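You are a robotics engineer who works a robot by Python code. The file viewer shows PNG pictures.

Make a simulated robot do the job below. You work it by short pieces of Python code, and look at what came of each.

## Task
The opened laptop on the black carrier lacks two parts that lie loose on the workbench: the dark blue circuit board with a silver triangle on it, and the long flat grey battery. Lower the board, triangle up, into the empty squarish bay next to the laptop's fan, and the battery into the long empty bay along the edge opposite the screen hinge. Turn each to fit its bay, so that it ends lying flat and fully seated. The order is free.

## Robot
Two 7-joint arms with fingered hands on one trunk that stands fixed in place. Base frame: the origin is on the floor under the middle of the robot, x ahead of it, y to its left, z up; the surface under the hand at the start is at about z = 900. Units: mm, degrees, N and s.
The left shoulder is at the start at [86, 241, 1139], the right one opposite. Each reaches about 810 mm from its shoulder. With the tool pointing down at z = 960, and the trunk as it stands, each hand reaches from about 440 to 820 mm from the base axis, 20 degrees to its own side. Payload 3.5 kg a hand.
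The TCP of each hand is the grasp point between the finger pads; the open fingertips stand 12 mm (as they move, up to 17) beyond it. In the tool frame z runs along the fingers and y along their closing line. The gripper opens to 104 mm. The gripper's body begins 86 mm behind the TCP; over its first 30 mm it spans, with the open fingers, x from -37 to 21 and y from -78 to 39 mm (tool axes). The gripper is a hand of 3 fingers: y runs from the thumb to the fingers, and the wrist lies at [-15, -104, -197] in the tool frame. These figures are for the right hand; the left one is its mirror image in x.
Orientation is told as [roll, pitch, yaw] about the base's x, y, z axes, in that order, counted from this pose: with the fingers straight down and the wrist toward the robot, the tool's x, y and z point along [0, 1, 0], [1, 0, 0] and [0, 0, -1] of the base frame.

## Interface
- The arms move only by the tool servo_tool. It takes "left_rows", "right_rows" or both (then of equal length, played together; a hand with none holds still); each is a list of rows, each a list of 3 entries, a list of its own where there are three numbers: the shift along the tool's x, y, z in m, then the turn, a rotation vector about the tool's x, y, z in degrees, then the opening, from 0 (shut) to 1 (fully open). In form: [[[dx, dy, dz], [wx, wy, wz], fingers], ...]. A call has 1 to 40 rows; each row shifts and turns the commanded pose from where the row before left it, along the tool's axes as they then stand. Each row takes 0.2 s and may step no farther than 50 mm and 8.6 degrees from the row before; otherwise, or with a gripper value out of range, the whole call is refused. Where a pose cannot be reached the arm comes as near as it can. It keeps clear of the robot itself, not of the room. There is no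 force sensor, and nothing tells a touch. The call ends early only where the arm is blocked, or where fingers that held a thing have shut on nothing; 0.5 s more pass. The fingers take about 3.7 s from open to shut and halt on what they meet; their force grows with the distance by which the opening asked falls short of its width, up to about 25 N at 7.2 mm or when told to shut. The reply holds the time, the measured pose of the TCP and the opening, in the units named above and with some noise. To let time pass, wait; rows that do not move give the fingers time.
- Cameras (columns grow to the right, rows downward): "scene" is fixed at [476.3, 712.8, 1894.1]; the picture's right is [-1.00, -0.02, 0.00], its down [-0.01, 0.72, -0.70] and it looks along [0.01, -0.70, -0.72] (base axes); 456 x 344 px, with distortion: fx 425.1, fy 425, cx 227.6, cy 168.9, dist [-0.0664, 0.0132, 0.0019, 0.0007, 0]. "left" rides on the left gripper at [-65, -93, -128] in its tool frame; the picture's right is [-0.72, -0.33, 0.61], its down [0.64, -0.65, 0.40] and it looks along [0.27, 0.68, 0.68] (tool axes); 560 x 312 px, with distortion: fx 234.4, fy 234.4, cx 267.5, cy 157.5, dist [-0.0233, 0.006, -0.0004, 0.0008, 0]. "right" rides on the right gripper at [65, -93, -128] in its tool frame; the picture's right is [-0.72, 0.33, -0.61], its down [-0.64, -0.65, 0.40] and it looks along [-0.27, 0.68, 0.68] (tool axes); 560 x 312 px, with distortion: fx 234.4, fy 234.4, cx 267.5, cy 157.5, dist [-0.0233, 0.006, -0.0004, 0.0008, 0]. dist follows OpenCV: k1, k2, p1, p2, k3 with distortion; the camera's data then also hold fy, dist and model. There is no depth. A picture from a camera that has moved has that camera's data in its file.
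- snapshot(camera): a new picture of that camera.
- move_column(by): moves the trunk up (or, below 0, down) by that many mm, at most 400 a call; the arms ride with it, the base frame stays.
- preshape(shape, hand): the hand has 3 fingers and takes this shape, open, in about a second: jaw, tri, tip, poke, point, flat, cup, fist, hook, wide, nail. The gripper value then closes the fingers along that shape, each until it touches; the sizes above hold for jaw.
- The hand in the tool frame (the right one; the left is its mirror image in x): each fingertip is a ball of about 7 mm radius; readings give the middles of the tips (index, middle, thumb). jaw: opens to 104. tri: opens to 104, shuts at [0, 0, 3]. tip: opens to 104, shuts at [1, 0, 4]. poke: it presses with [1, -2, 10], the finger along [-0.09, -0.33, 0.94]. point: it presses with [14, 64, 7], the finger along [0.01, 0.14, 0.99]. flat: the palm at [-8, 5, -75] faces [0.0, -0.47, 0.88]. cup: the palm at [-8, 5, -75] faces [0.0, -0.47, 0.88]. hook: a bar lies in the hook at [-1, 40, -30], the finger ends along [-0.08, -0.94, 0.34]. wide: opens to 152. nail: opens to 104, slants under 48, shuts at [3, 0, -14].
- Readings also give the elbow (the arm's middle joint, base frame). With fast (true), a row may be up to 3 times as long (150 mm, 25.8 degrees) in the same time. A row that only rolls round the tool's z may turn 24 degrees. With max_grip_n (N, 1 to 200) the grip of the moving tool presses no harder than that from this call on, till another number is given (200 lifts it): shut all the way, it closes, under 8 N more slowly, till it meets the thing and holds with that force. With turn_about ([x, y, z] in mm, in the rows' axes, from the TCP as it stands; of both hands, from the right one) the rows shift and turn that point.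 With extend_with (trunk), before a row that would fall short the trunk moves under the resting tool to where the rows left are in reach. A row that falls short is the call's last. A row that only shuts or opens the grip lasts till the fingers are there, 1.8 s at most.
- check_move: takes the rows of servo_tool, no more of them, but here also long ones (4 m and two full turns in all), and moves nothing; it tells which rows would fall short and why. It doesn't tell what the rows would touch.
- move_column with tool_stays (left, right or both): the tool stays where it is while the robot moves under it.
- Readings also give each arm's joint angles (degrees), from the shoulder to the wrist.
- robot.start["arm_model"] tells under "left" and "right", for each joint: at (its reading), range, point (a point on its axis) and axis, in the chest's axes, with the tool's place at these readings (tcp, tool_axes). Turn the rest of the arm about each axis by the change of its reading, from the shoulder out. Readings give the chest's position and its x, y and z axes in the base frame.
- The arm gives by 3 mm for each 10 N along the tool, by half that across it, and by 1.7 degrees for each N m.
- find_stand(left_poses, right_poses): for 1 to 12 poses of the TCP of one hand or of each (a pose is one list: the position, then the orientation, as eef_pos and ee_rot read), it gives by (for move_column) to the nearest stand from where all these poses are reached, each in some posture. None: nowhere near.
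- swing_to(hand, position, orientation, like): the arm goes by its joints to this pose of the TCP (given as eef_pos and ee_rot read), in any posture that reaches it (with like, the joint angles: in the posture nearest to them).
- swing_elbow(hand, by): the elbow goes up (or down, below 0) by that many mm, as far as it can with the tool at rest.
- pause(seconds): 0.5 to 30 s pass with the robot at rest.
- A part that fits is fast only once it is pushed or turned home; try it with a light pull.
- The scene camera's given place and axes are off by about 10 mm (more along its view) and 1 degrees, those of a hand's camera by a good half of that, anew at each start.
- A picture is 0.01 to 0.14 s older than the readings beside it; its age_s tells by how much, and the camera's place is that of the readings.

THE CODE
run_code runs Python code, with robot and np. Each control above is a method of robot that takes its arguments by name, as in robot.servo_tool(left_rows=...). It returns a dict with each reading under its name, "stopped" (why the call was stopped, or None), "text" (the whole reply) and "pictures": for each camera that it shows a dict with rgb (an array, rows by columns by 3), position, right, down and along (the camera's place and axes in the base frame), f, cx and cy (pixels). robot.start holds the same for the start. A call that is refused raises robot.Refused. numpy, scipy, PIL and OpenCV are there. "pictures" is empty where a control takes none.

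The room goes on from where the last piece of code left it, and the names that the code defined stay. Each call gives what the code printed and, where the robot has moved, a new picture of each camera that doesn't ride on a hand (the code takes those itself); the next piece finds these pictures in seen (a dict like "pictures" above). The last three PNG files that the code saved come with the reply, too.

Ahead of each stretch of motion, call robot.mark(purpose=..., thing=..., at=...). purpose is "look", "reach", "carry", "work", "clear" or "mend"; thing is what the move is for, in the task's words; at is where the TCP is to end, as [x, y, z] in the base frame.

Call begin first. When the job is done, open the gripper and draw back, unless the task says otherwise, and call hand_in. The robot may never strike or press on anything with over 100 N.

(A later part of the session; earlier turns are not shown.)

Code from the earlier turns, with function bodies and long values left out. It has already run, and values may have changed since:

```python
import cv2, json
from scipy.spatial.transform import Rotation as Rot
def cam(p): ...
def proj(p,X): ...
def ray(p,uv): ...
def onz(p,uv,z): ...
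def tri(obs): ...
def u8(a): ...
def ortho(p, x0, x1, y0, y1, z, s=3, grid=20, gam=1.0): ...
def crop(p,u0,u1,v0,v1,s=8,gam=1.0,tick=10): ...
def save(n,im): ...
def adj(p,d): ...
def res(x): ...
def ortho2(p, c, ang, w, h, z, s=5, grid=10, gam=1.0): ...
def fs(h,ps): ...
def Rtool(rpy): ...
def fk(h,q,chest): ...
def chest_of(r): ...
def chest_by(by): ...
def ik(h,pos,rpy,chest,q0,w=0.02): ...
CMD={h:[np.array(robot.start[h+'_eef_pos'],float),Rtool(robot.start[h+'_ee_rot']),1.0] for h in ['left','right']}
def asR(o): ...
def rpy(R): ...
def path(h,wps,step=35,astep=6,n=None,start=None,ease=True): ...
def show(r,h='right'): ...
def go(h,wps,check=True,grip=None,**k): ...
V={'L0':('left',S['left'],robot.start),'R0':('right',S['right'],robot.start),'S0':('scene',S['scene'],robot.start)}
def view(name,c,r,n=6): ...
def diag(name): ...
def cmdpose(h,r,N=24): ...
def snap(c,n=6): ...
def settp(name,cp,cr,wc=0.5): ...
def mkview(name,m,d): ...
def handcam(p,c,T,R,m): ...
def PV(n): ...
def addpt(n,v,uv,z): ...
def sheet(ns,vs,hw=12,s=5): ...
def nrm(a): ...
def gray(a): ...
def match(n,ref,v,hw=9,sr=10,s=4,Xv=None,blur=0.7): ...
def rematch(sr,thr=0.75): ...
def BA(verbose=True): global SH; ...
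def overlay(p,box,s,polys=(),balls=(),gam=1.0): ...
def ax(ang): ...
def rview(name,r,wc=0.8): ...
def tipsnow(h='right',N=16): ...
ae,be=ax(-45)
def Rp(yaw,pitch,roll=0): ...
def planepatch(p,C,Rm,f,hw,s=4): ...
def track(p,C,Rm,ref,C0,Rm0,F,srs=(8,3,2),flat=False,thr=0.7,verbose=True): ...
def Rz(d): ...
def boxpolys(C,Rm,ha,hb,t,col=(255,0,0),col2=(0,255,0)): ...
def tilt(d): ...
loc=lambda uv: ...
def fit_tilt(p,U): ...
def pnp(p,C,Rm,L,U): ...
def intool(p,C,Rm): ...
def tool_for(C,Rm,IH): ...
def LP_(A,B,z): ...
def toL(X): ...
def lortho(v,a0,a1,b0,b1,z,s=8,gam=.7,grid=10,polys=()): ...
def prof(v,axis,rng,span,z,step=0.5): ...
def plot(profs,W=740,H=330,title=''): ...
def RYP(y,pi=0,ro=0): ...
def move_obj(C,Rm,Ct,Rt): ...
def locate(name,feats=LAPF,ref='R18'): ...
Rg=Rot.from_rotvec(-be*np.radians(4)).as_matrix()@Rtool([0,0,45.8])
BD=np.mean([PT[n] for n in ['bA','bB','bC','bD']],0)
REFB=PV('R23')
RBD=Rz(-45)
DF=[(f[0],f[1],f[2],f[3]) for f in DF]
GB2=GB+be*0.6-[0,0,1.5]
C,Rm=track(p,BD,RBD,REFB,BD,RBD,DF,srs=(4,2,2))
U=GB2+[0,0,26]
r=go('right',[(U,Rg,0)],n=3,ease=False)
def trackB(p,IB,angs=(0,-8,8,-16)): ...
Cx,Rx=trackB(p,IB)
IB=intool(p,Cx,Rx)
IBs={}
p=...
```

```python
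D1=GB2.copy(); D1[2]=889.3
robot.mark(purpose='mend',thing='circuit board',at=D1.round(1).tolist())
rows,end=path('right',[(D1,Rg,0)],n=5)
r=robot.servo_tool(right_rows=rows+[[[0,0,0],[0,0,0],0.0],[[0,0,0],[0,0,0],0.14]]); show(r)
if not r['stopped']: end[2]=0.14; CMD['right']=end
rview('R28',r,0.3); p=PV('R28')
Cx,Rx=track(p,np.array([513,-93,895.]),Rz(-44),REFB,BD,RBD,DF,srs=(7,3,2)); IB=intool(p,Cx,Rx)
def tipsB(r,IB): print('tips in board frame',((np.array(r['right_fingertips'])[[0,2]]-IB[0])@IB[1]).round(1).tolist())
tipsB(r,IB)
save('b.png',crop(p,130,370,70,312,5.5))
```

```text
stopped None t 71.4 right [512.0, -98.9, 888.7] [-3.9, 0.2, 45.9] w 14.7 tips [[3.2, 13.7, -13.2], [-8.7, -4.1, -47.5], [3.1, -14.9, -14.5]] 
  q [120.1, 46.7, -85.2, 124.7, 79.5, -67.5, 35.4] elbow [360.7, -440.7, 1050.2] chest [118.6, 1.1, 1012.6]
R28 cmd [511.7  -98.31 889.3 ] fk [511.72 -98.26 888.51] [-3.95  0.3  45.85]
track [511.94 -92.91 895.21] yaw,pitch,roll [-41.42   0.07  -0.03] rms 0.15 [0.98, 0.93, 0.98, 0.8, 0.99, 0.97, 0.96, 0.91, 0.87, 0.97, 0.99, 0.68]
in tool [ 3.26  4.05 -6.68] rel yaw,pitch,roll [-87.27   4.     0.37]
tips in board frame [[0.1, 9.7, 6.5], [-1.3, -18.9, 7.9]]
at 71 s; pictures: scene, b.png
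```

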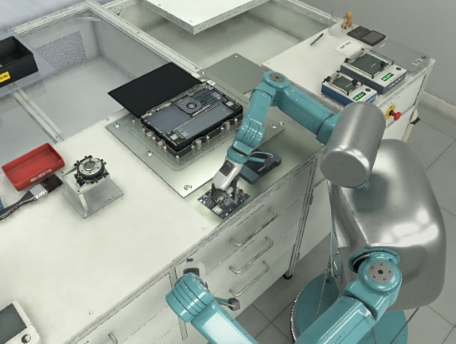

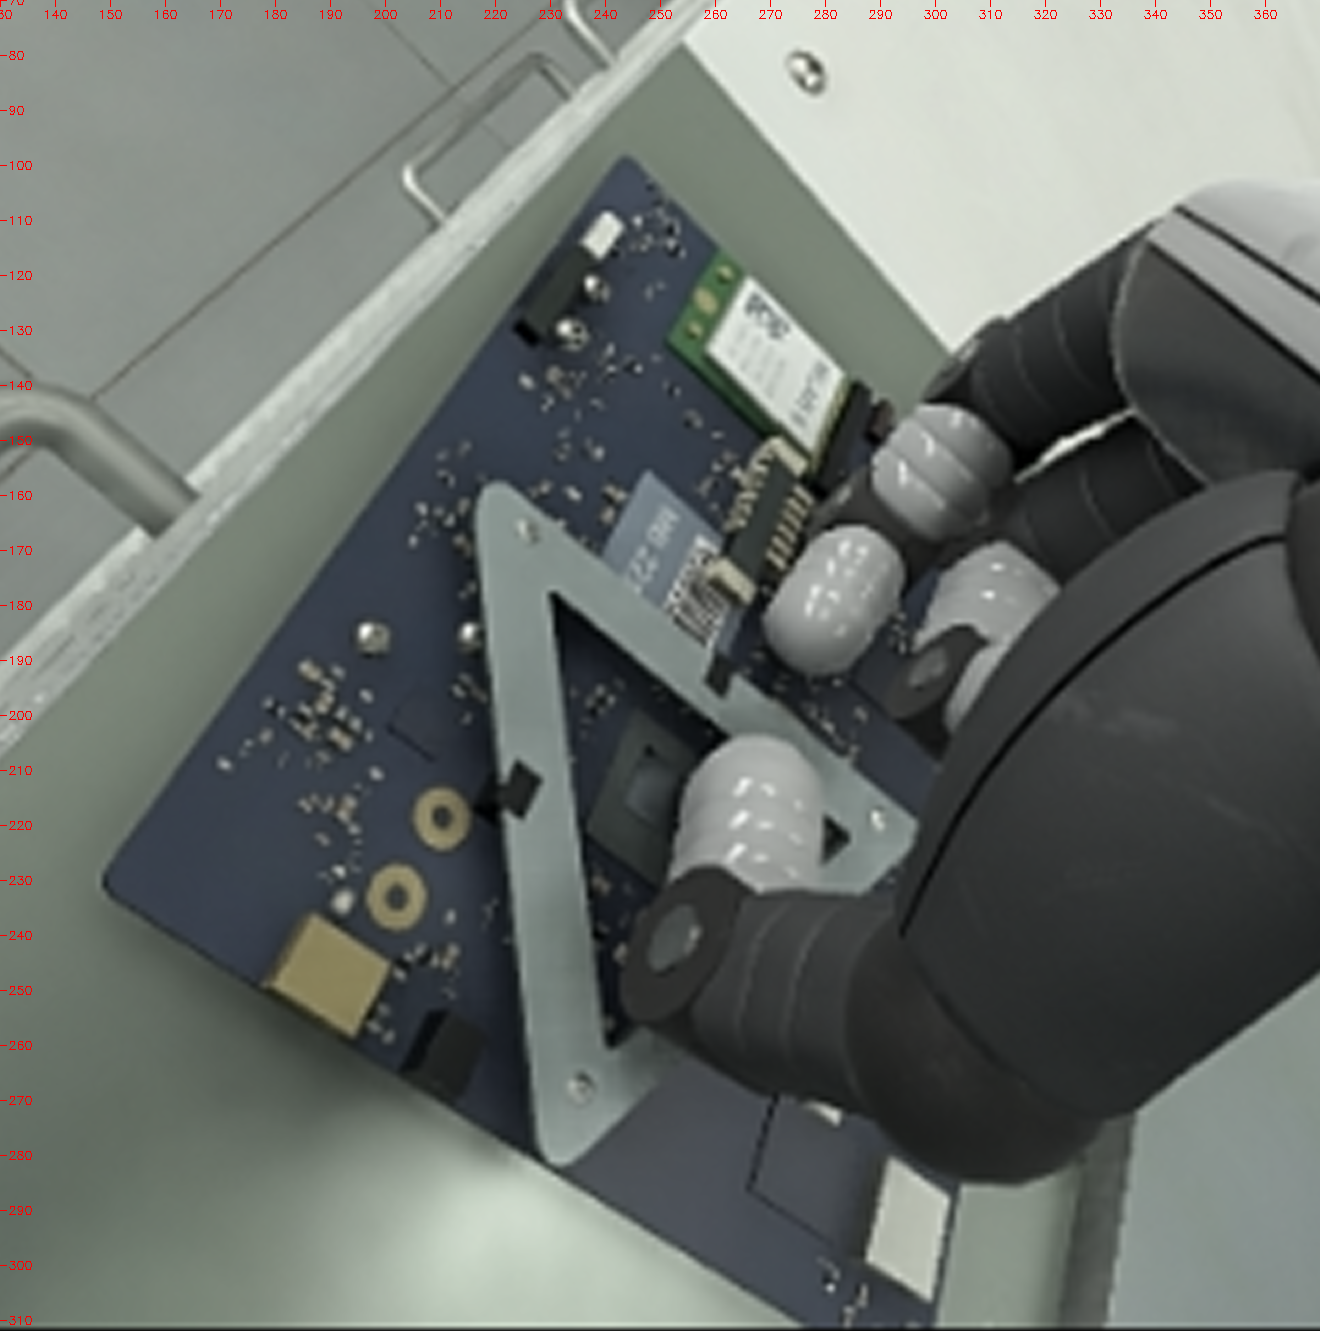

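```python
yb=-41.4; ab,bb=ax(yb); Rg2=Rot.from_rotvec(-bb*np.radians(2)).as_matrix()@Rtool([0,0,yb+88.7])
off=p['T']-CMD['right'][0]; off[2]=0
M=Cx+ab*(-6)+bb*(-6.2); GB3=M-Rg2@np.array([3.1,0,-14.3])-off; GB3[2]=886.0; print(GB3,CMD['right'][0])
robot.mark(purpose='mend',thing='circuit board',at=GB3.round(1).tolist())
rows,end=path('right',[(CMD['right'][0]+[0,0,1.5],CMD['right'][1],.14),(np.r_[GB3[:2],890.3],Rg2,.14),(GB3,Rg2,.14)],n=5,step=3,ease=False)
r=robot.servo_tool(right_rows=rows+[[[0,0,0],[0,0,0],0.14],[[0,0,0],[0,0,0],0.0],[[0,0,0],[0,0,0],0.0]],max_grip_n=14); end[2]=0.0; CMD['right']=end; show(r)
rview('R29',r,0); p=PV('R29'); Cx,Rx=track(p,Cx,Rx,REFB,BD,RBD,DF,srs=(7,3,2)); IB=intool(p,Cx,Rx); tipsB(r,IB)
save('a.png',crop(p,200,330,130,270,8))
if not r['stopped'] and r['right_gripper_width']>1.0 and IB[0][2]<-6:
    U=GB3+[0,0,11.5]
    robot.mark(purpose='carry',thing='circuit board',at=U.round(1).tolist())
    r=go('right',[(U,Rg2,0)],n=3,ease=False)
    rview('R30',r,0); p=PV('R30'); save('b.png',crop(p,130,370,70,312,5.5))
    Cx,Rx=trackB(p,IB); IB=intool(p,Cx,Rx); tipsB(r,IB)
```

```text
[505.93 -95.92 886.  ] [511.7  -98.31 889.3 ]
stopped None t 73.9 right [507.8, -96.2, 887.3] [-2.2, -0.2, 47.4] w 4.6 tips [[3.7, 7.3, -13.7], [-8.3, -3.9, -50.8], [2.0, -11.9, -15.2]] 
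  q [119.1, 47.5, -84.5, 124.9, 81.0, -65.9, 33.9] elbow [357.9, -441.2, 1049.1] chest [118.4, 1.1, 1012.6]
R29 cmd [505.93 -95.92 886.  ] fk [506.74 -95.18 887.56] [-2.14 -0.22 47.32]
track [509.05 -92.17 895.45] yaw,pitch,roll [-40.93   0.06  -0.02] rms 0.13 [0.99, 0.94, 0.98, 0.92, 0.99, 0.97, 0.95, 0.91, 0.89, 0.95, 0.99, 0.75]
in tool [ 0.48  3.82 -7.97] rel yaw,pitch,roll [-88.28   2.23  -0.16]
tips in board frame [[-3.3, 3.6, 5.6], [-2.3, -15.7, 7.1]]
stopped None t 75.0 right [508.1, -96.8, 898.7] [-2.2, -0.1, 47.4] w 1.6 tips [[3.7, 6.3, -12.9], [-8.3, -3.3, -55.9], [3.0, -11.8, -14.8]] 
  q [120.1, 47.2, -83.5, 124.2, 82.8, -67.0, 33.3] elbow [359.1, -442.9, 1050.0] chest [118.6, 1.1, 1012.6]
R30 cmd [505.93 -95.92 897.5 ] fk [506.77 -95.28 897.87] [-2.15 -0.09 47.36]
score 0.9 [509.14 -93.   903.43] L [-319.59  145.55  903.43] ypr [-40.16  -5.18  -1.55] corner z [906.71 910.   900.15 896.85]
in tool [ 0.21  3.36 -5.31] rel yaw,pitch,roll [-87.53  -3.    -1.56]
tips in board frame [[-3.0, 2.9, 7.8], [-2.9, -15.3, 9.2]]
at 75 s; pictures: scene, a.png, b.png
```

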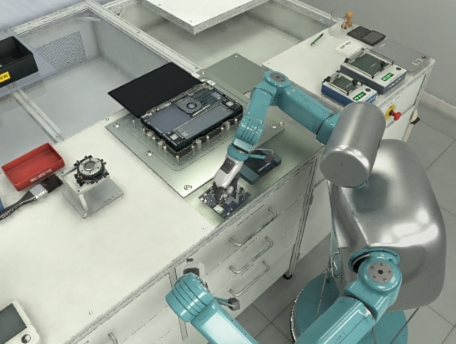

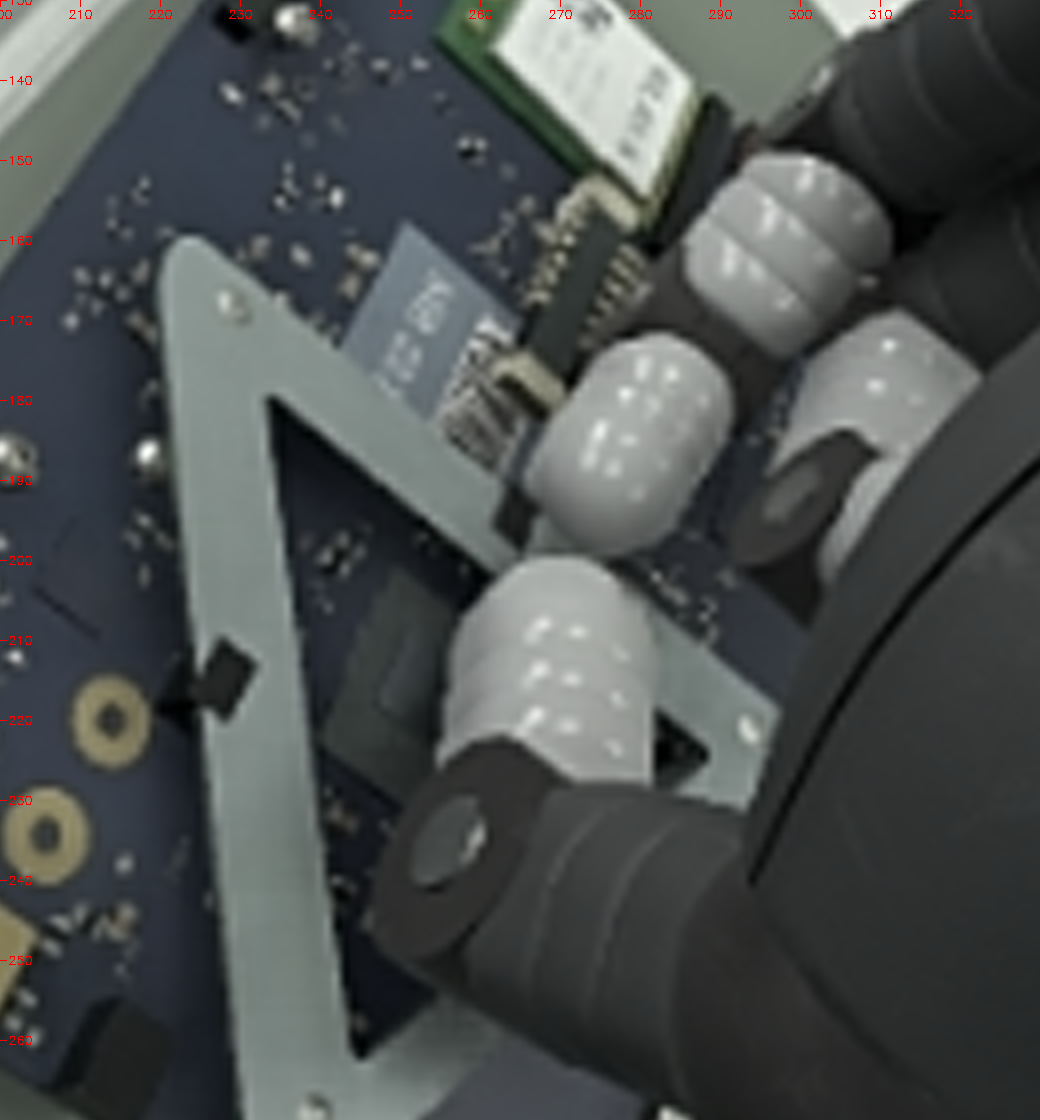

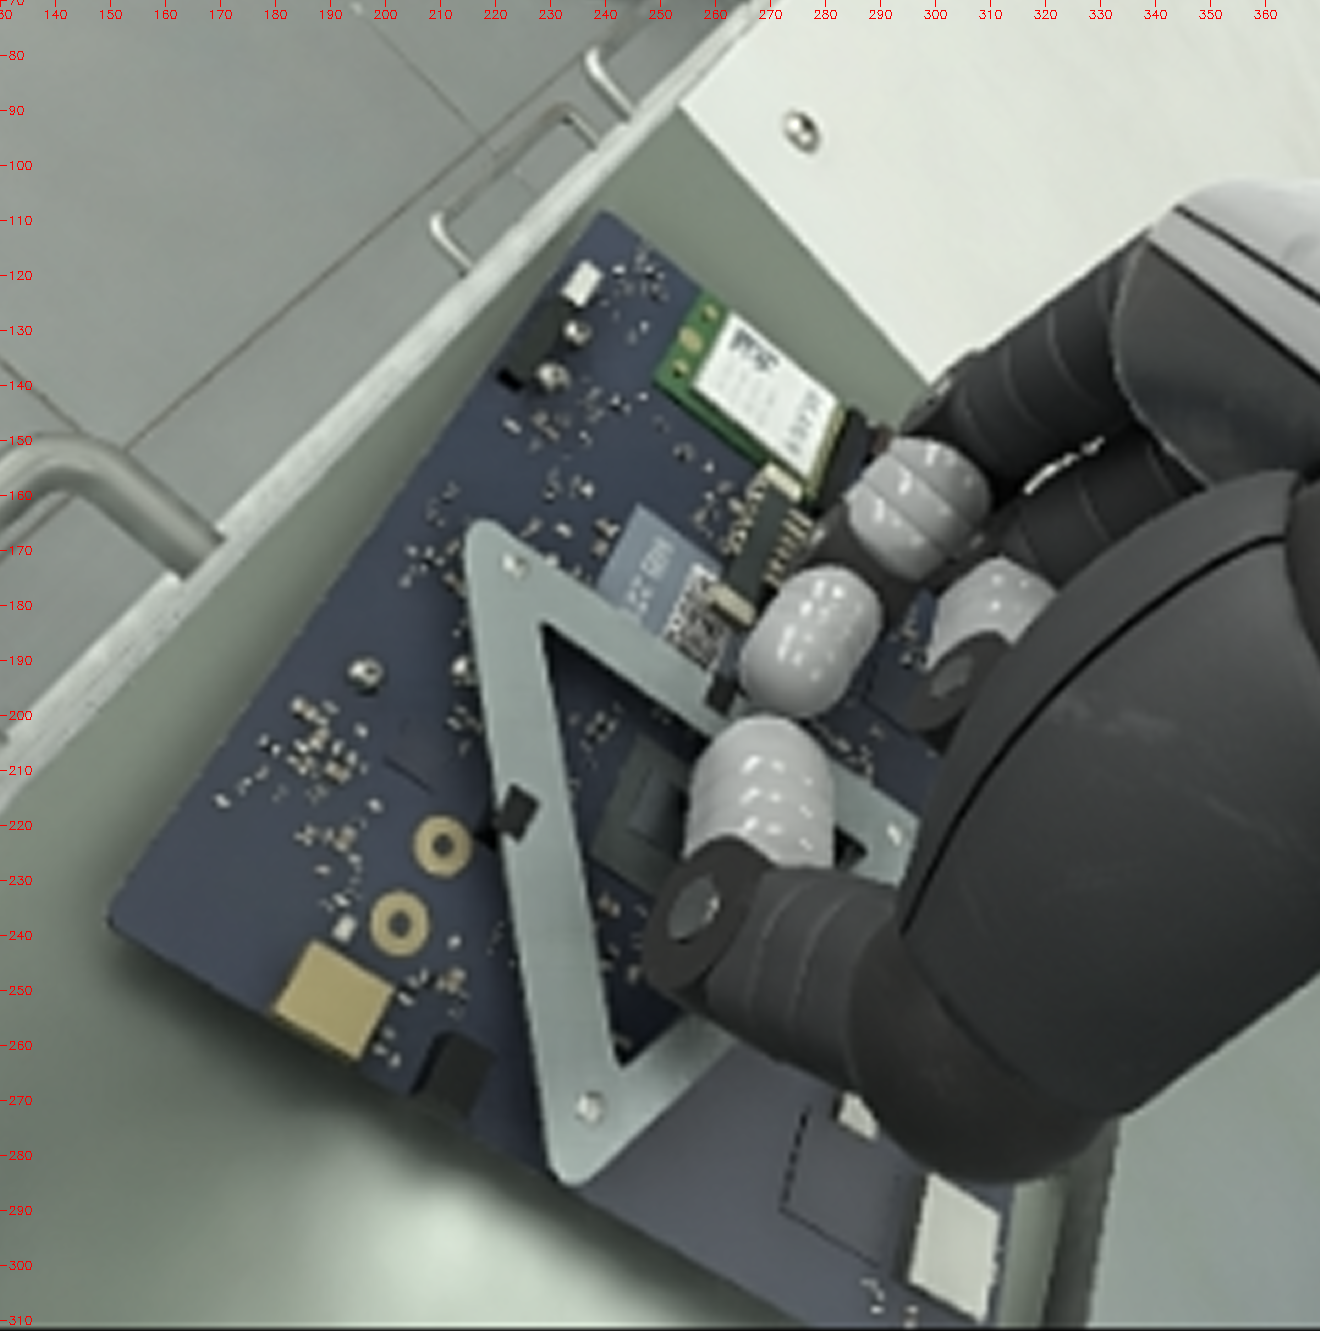

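```python
U=CMD['right'][0]+[0,0,12]+ae*18; Rg3=Rz(-2)@Rg2
robot.mark(purpose='carry',thing='circuit board',at=U.round(1).tolist())
r=go('right',[(CMD['right'][0]+[0,0,6]+ae*3,Rg2,0),(U,Rg3,0)],n=6)
rview('R31',r,0); p=PV('R31'); save('b.png',crop(p,130,370,70,312,5.5))
Cx,Rx=trackB(p,IB); IB=intool(p,Cx,Rx); tipsB(r,IB)
```

```text
stopped None t 76.5 right [519.7, -108.5, 908.5] [-2.2, 0.0, 45.5] w 0.6 tips [[7.5, 6.0, -12.4], [-8.5, -2.6, -57.9], [2.3, -12.3, -14.8]] 
  q [121.5, 48.3, -83.8, 121.5, 84.8, -67.3, 31.2] elbow [355.4, -445.8, 1058.4] chest [118.6, 0.9, 1013.7]
R31 cmd [ 518.65 -108.65  909.5 ] fk [ 520.12 -108.26  908.91] [-2.06 -0.08 45.51]
score 0.87 [ 520.47 -103.6   912.73] L [-304.08  146.07  912.73] ypr [-33.56   3.24  -2.51] corner z [906.98 912.3  918.47 913.15]
in tool [ 2.83  3.71 -4.04] rel yaw,pitch,roll [-79.04   5.33  -2.15]
tips in board frame [[-4.9, 2.8, 8.0], [-3.5, -16.2, 9.9]]
at 77 s; pictures: scene, b.png
```

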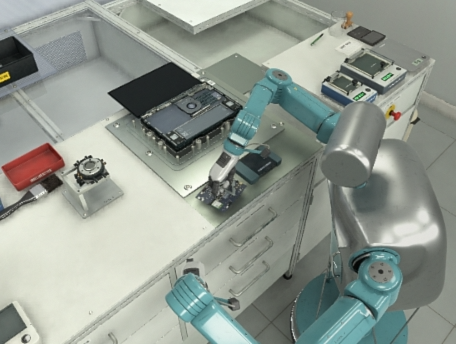

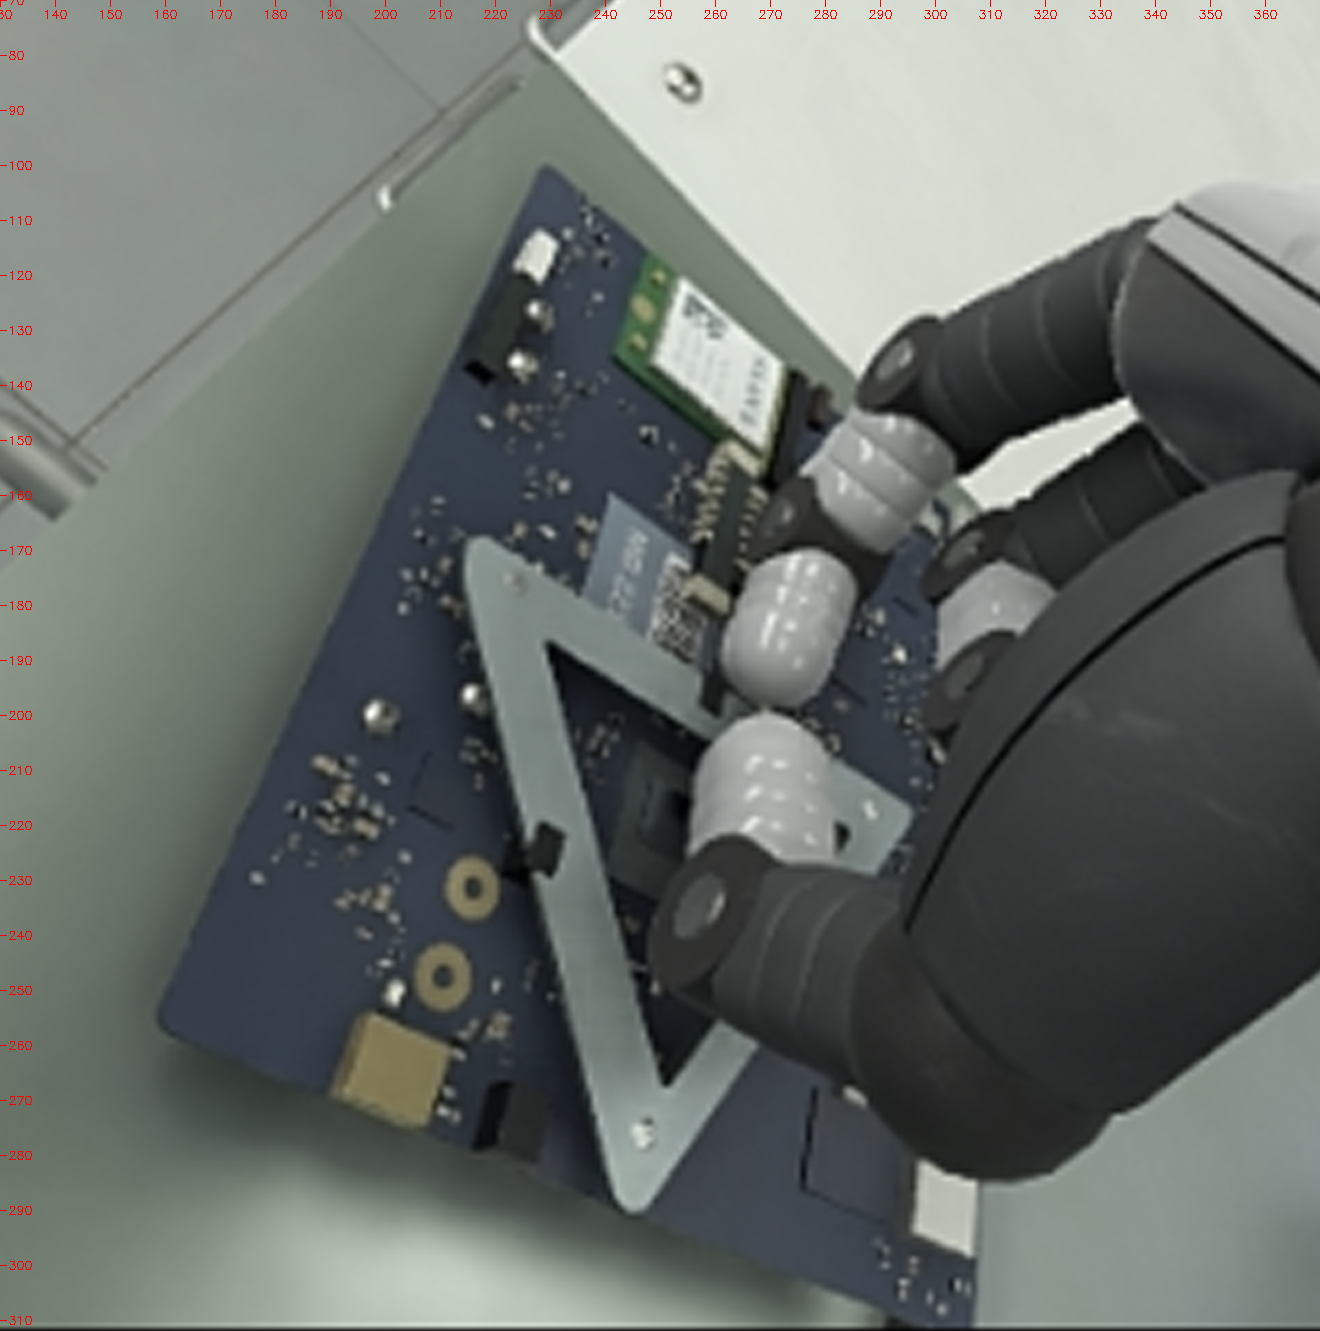

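```python
U=CMD['right'][0]+ae*3; Rg3=Rz(-3)@CMD['right'][1]
robot.mark(purpose='carry',thing='circuit board',at=U.round(1).tolist())
r=go('right',[(U,Rg3,0)],n=5,grip=8)
rview('R32',r,0); p=PV('R32'); save('b.png',crop(p,130,370,70,312,5.5))
Cx,Rx=trackB(p,IB); IB=intool(p,Cx,Rx); tipsB(r,IB); print(tipsnow())
```

```text
stopped stopped in row 5 (right hand): the held thing left the tool; the commanded pose is now the measured one t 78.0 right [522.4, -111.1, 909.0] [-2.2, 0.1, 42.5] w 0.3 tips [[4.8, 2.5, -14.4], [-7.9, -2.7, -59.8], [2.8, -8.5, -15.7]] 
  q [121.9, 48.1, -84.1, 121.9, 83.2, -68.3, 34.8] elbow [355.2, -443.5, 1057.7] chest [118.5, 1.0, 1013.7]
R32 cmd [ 520.77 -110.77  909.5 ] fk [ 521.87 -109.79  909.23] [-2.09 -0.08 42.58]
score 0.19 [ 515.89 -106.34  904.74] L [-305.38  140.89  904.74] ypr [-43.94  18.76 -20.  ] corner z [867.46 906.91 942.03 902.58]
in tool [ 7.14 -1.92  4.15] rel yaw,pitch,roll [-86.44  20.89 -19.87]
tips in board frame [[-4.2, -2.2, 18.6], [-3.4, -13.2, 16.4]]
[[  3.95   3.65 -13.46]
 [ -8.95  -1.27 -59.29]
 [  2.03  -7.28 -14.4 ]]
at 78 s; pictures: scene, b.png
```

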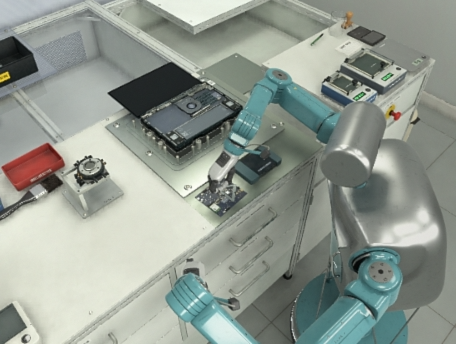

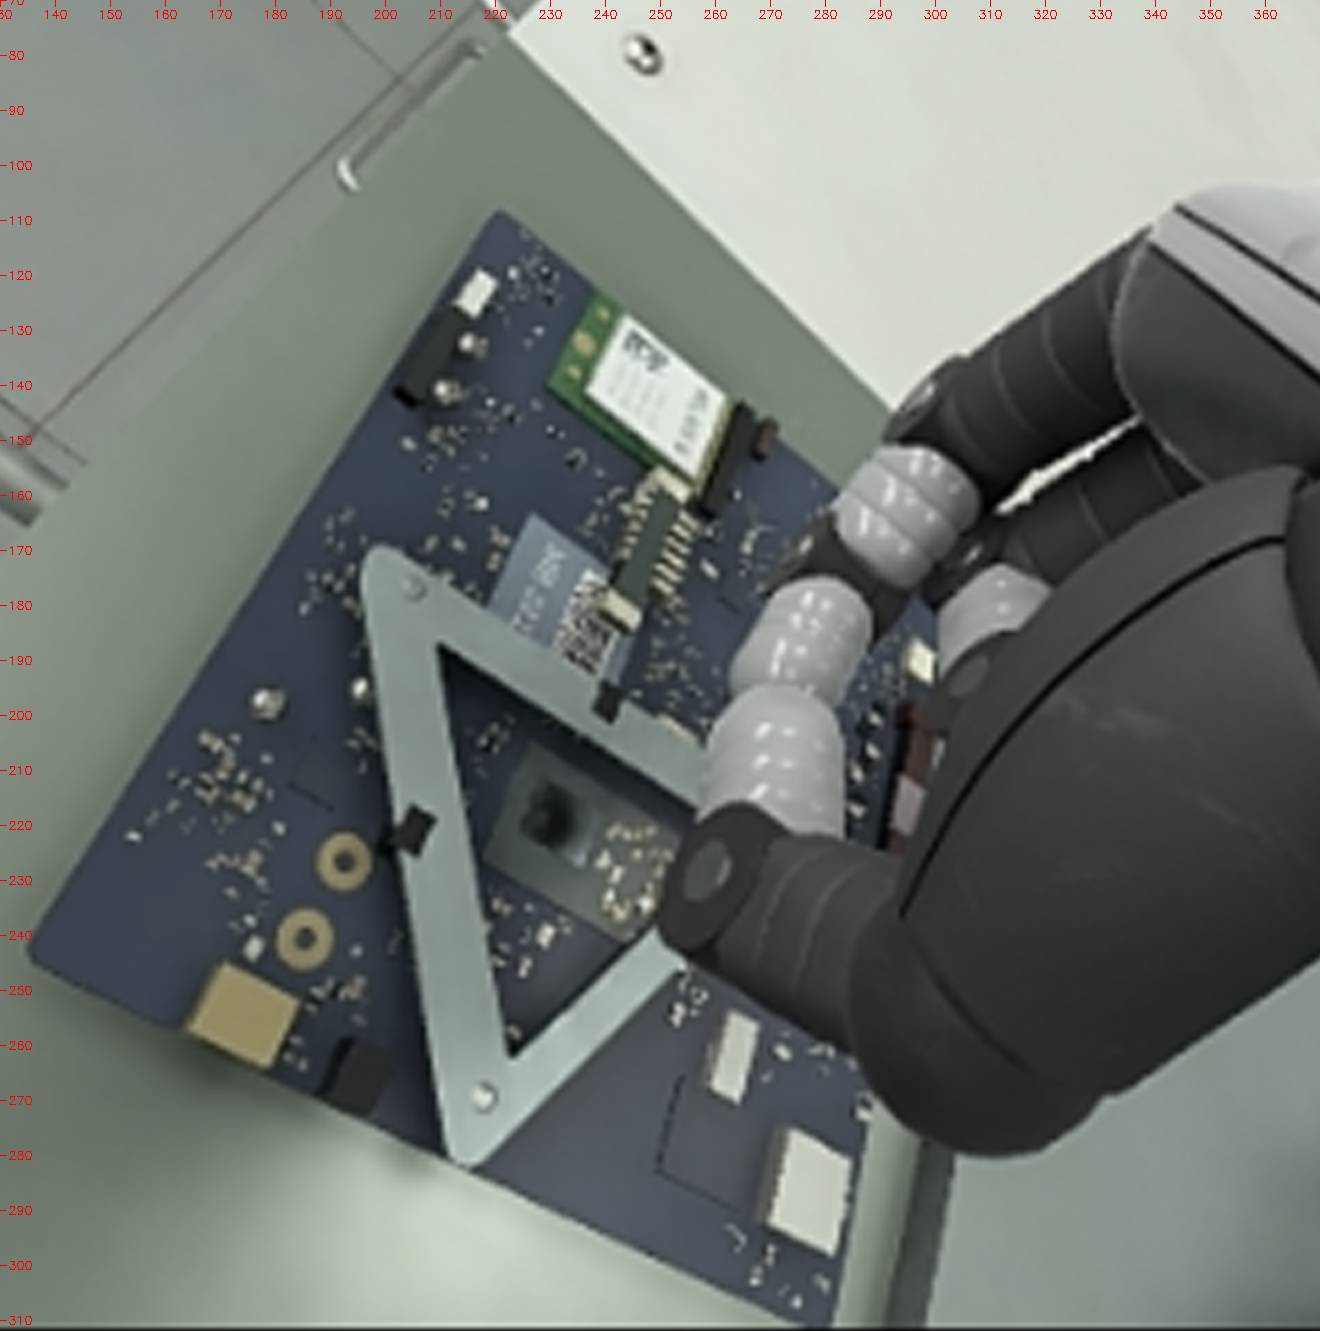

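```python
Cx,Rx=track(p,np.array([521,-106,895.2]),Rz(-38),REFB,BD,RBD,DF,srs=(9,3,2)); IB=intool(p,Cx,Rx); print(Cx@ae,Cx@be)
save('a.png',ortho2(p,ae*410+be*290,-45,260,180,893,s=5.5))
save('c.png',ortho2(PV('R0'),ae*410+be*230,-45,260,180,918,s=5))
TB=ae*380+be*312+[0,0,895.2]; yT=-41.2; aT,bT=ax(yT)
TW=TB-aT*30.6; TW[2]=896; RW=Rtool([0,0,yT+90])
for lean in [-10,-5,0]:
    Rb2=Rot.from_rotvec(-be*np.radians(lean)).as_matrix()@Rtool([0,0,45])
    rr,_=path('right',[(np.r_[TB[:2],888]-bT*7,RW,.1),(TW+[0,0,30],RW,.1),(TW,RW,.1),(TW+[0,0,100],RW,.1),(LP_(3,82,1000),Rtool([0,0,45]),.1),(LP_(3,82,968),Rb2,.1)],n=40,ease=False)
    print(lean,robot.check_move(right_rows=rr)['text'])
```

```text
track [ 521.16 -101.85  895.38] yaw,pitch,roll [-40.62  -0.05  -0.1 ] rms 0.1 [0.99, 0.96, 0.98, 0.98, 0.99, 0.98, 0.99, 0.91, 0.78, 0.96, 1.0, 0.81]
in tool [ 7.24  4.99 13.52] rel yaw,pitch,roll [-83.16   2.07   0.15]
440.5316475395352 296.49332630887943
-10 right hand would fall short: row 40 (row 40: the arm is stretched; short by 10.0 mm and 2.0 degrees; the last pose is in reach with the trunk moved by -50.0 mm; with extend_with the robot looks for a place from which the rows are in reach)
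right fingertips at the last pose, as now bent (base frame): [[695.0, -362.0, 982.0], [706.0, -380.0, 1026.0], [688.0, -371.0, 983.0]]
-5 every row is in reach
right fingertips at the last pose, as now bent (base frame): [[694.0, -361.0, 982.0], [702.0, -376.0, 1027.0], [688.0, -370.0, 983.0]]
0 every row is in reach
right fingertips at the last pose, as now bent (base frame): [[693.0, -360.0, 982.0], [699.0, -373.0, 1028.0], [687.0, -369.0, 983.0]]
at 78 s; pictures: scene, a.png, c.png
```

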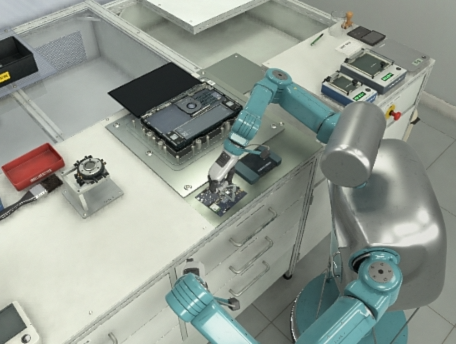

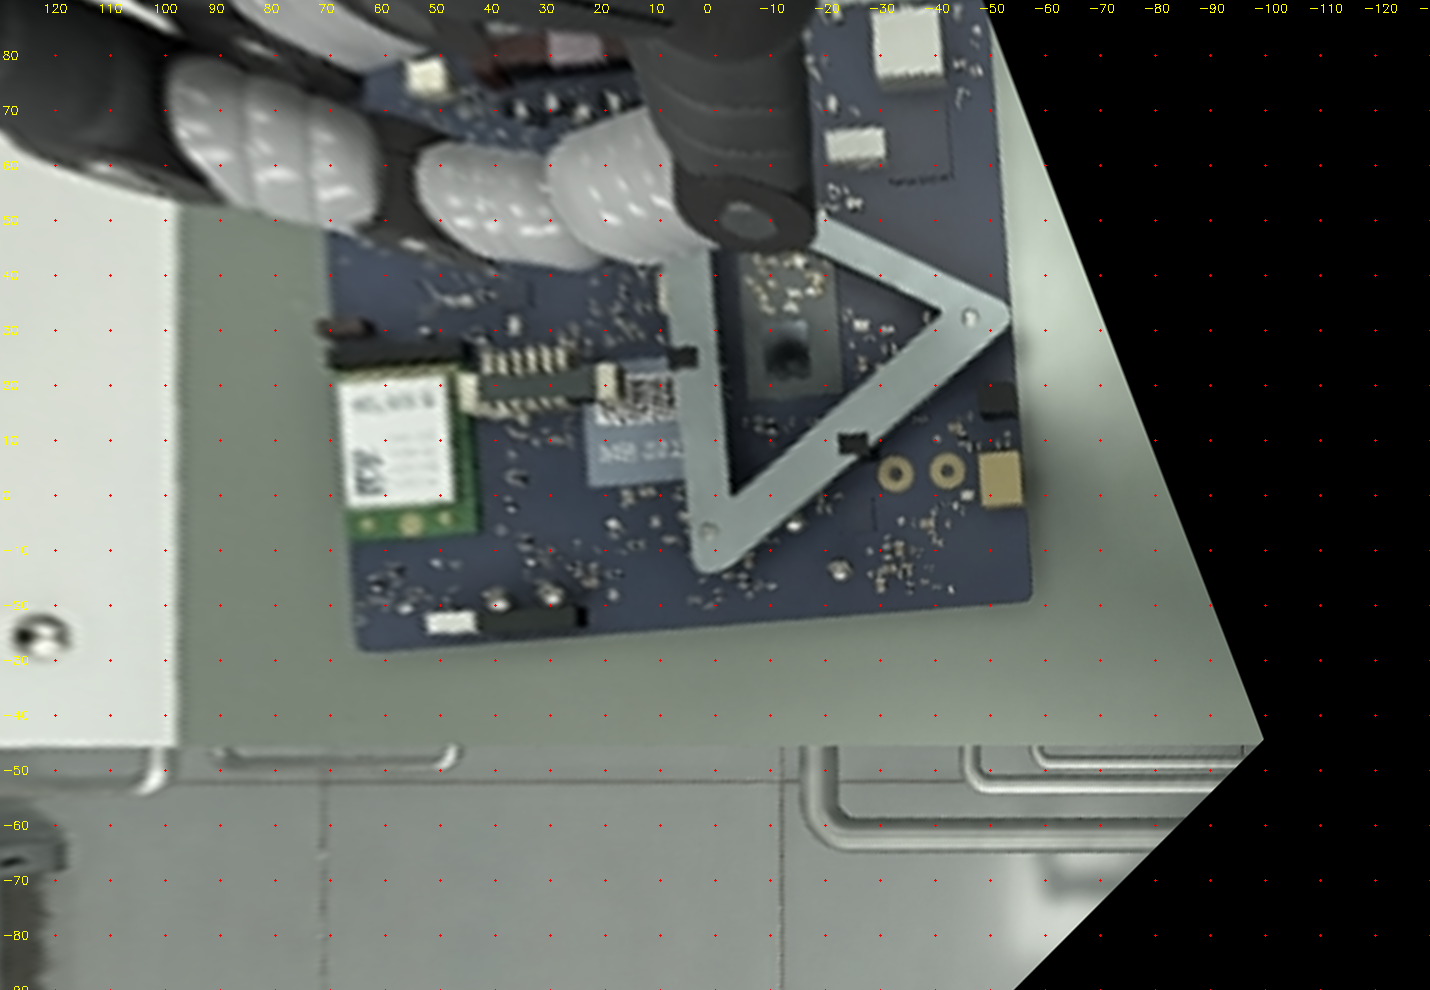

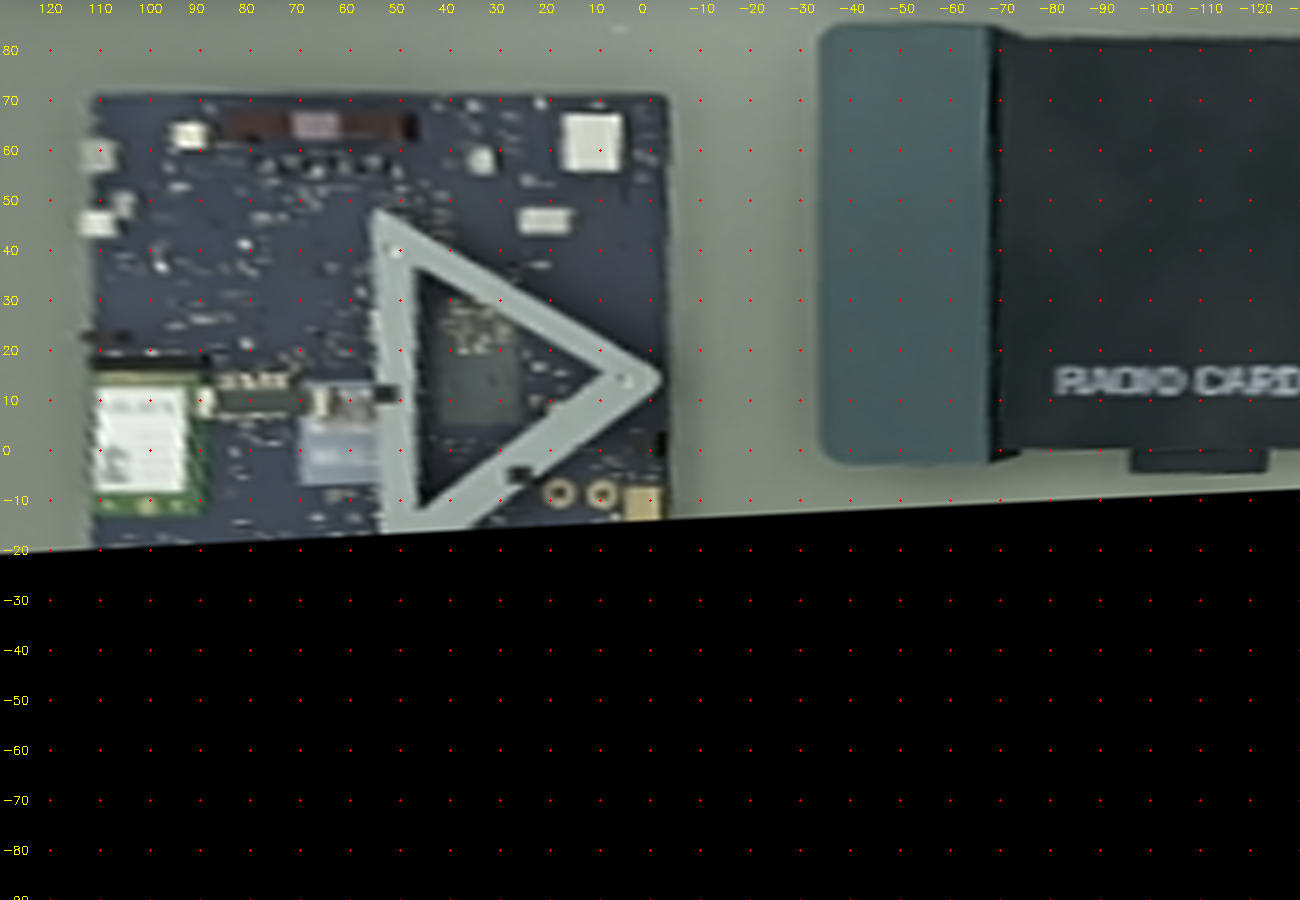

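```python
CMD['right']=[np.array([521.9,-110.2,909.2]),Rtool([-2.12,0,42.55]),0.0]
D=cmdpose('right',r); print(D); CMD['right'][0]=CMD['right'][0]+D.mean(0)*0.5
off=np.array([0.8,0.3,0])
yb=-40.6; ab,bb=ax(yb); Rg2=Rtool([0,0,yb+88.3])
M=Cx+ab*(-3)+bb*(-6.2); GB4=M-Rg2@np.array([3.1,0,-14.3])-off; GB4[2]=886.6
TB=ae*381+be*305+[0,0,895.2]; E=GB4+(TB-Cx)*[1,1,0]; E[2]=889.5
robot.mark(purpose='mend',thing='circuit board',at=GB4.round(1).tolist())
rows,end=path('right',[(GB4+[0,0,13],Rg2,.15),(GB4,Rg2,.15)],n=7,step=5,start=[CMD['right'][0],CMD['right'][1],.15])
r=robot.servo_tool(right_rows=[[[0,0,0],[0,0,0],0.15]]+rows+[[[0,0,0],[0,0,0],0.0]],max_grip_n=6); end[2]=0.0; CMD['right']=end; show(r)
rview('R33',r,0); p=PV('R33'); Cx,Rx=track(p,Cx,Rx,REFB,BD,RBD,DF,srs=(7,3,2)); IB=intool(p,Cx,Rx); tipsB(r,IB)
if not r['stopped'] and r['right_gripper_width']>1.0 and IB[0][2]<-6:
    E=GB4+(TB-Cx)*[1,1,0]; E[2]=889.5
    robot.mark(purpose='work',thing='circuit board',at=E.round(1).tolist())
    r=go('right',[(np.r_[GB4[:2],889.5]-ae*2,Rg2,0),(E,Rg2,0)],step=9)
    rview('R34',r,0.3); p=PV('R34'); Cx,Rx=trackB(p,IB); IB=intool(p,Cx,Rx); tipsB(r,IB); print(Cx@ae,Cx@be)
save('a.png',ortho2(p,ae*380+be*305,-45,200,160,893.5,s=6))
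```

```text
[[ 0.37 -0.43 -0.6 ]
 [ 0.75 -0.64 -0.11]
 [ 0.4  -0.47 -0.93]]
stopped None t 81.6 right [517.0, -107.3, 888.4] [0.2, -0.1, 47.5] w 4.1 tips [[4.7, 7.0, -13.7], [-8.9, -3.1, -51.8], [2.6, -12.2, -16.2]] 
  q [117.9, 49.4, -84.1, 122.0, 84.4, -64.2, 29.0] elbow [354.3, -450.0, 1043.9] chest [118.5, 1.0, 1013.8]
R33 cmd [ 516.34 -106.99  886.6 ] fk [ 516.45 -105.55  888.04] [ 0.15 -0.21 47.55]
track [ 519.55 -102.46  895.82] yaw,pitch,roll [-40.29   0.04   0.01] rms 0.1 [0.99, 0.94, 0.98, 0.92, 0.99, 0.99, 0.96, 0.92, 0.86, 0.96, 0.99, 0.77]
in tool [ 0.3   4.67 -7.66] rel yaw,pitch,roll [-87.82  -0.13  -0.16]
tips in board frame [[-4.3, 2.5, 6.1], [-2.9, -16.8, 8.5]]
stopped None t 83.8 right [483.0, -59.0, 889.3] [0.1, 0.0, 47.5] w 2.8 tips [[4.0, 6.8, -12.9], [-8.9, -3.0, -54.9], [3.3, -12.1, -14.4]] 
  q [119.1, 41.9, -83.6, 127.1, 79.7, -67.2, 42.6] elbow [373.7, -422.9, 1052.7] chest [118.6, 1.0, 1013.7]
R34 cmd [481.87 -58.27 889.5 ] fk [481.54 -58.01 889.69] [ 0.2  -0.03 47.49]
score 0.93 [485.22 -55.48 895.34] L [-363.03  155.17  895.34] ypr [-41.57  -2.41  -0.28] corner z [897.34 897.94 893.34 892.75]
in tool [-0.5   4.3  -5.79] rel yaw,pitch,roll [-89.11  -2.54  -0.29]
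tips in board frame [[-4.1, 2.5, 7.3], [-3.7, -16.4, 8.7]]
382.3340638099404 303.8743856527595
at 84 s; pictures: scene, a.png
```

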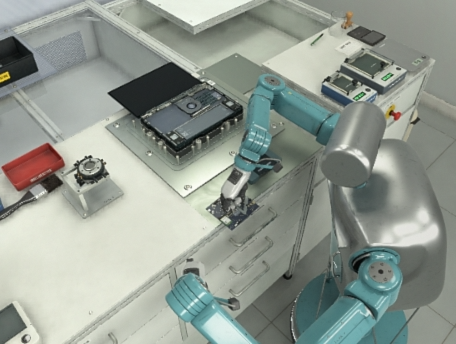

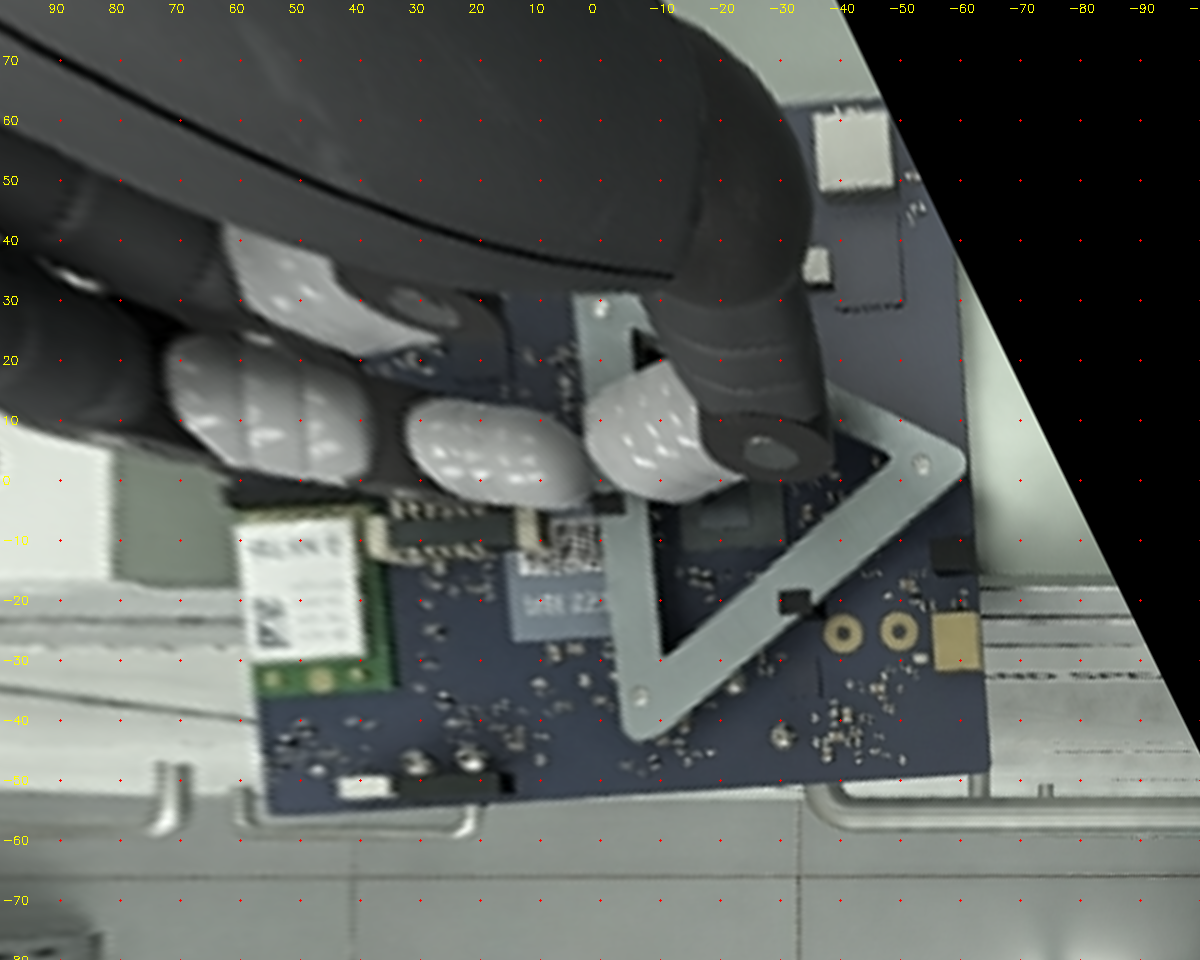

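```python
print(CMD)
print(Cx,Rx,IB)
s=robot.snapshot(camera='right')
print(s['text'])
from PIL import Image
Image.fromarray(s['pictures']['right']['rgb']).resize((1120,624),Image.LANCZOS).save('r.png')
s2=robot.snapshot(camera='scene')
Image.fromarray(s2['pictures']['scene']['rgb']).resize((1368,1032),Image.LANCZOS).save('s.png')
```

```text
{'left': [array([560., 265., 975.]), array([[ 0.98,  0.17,  0.  ],
       [ 0.17, -0.98,  0.  ],
       [ 0.  ,  0.  , -1.  ]]), 1.0], 'right': [array([481.87, -58.27, 889.5 ]), array([[-0.74,  0.67,  0.  ],
       [ 0.67,  0.74,  0.  ],
       [ 0.  ,  0.  , -1.  ]]), 0.0]}
[485.22 -55.48 895.34] [[ 0.75  0.66 -0.03]
 [-0.66  0.75  0.03]
 [ 0.04 -0.    1.  ]] (array([-0.5 ,  4.3 , -5.79]), array([[-1.  ,  0.02,  0.04],
       [ 0.02,  1.  ,  0.  ],
       [-0.04,  0.01, -1.  ]]))
taken
at 84 s; pictures: r.png, s.png
```

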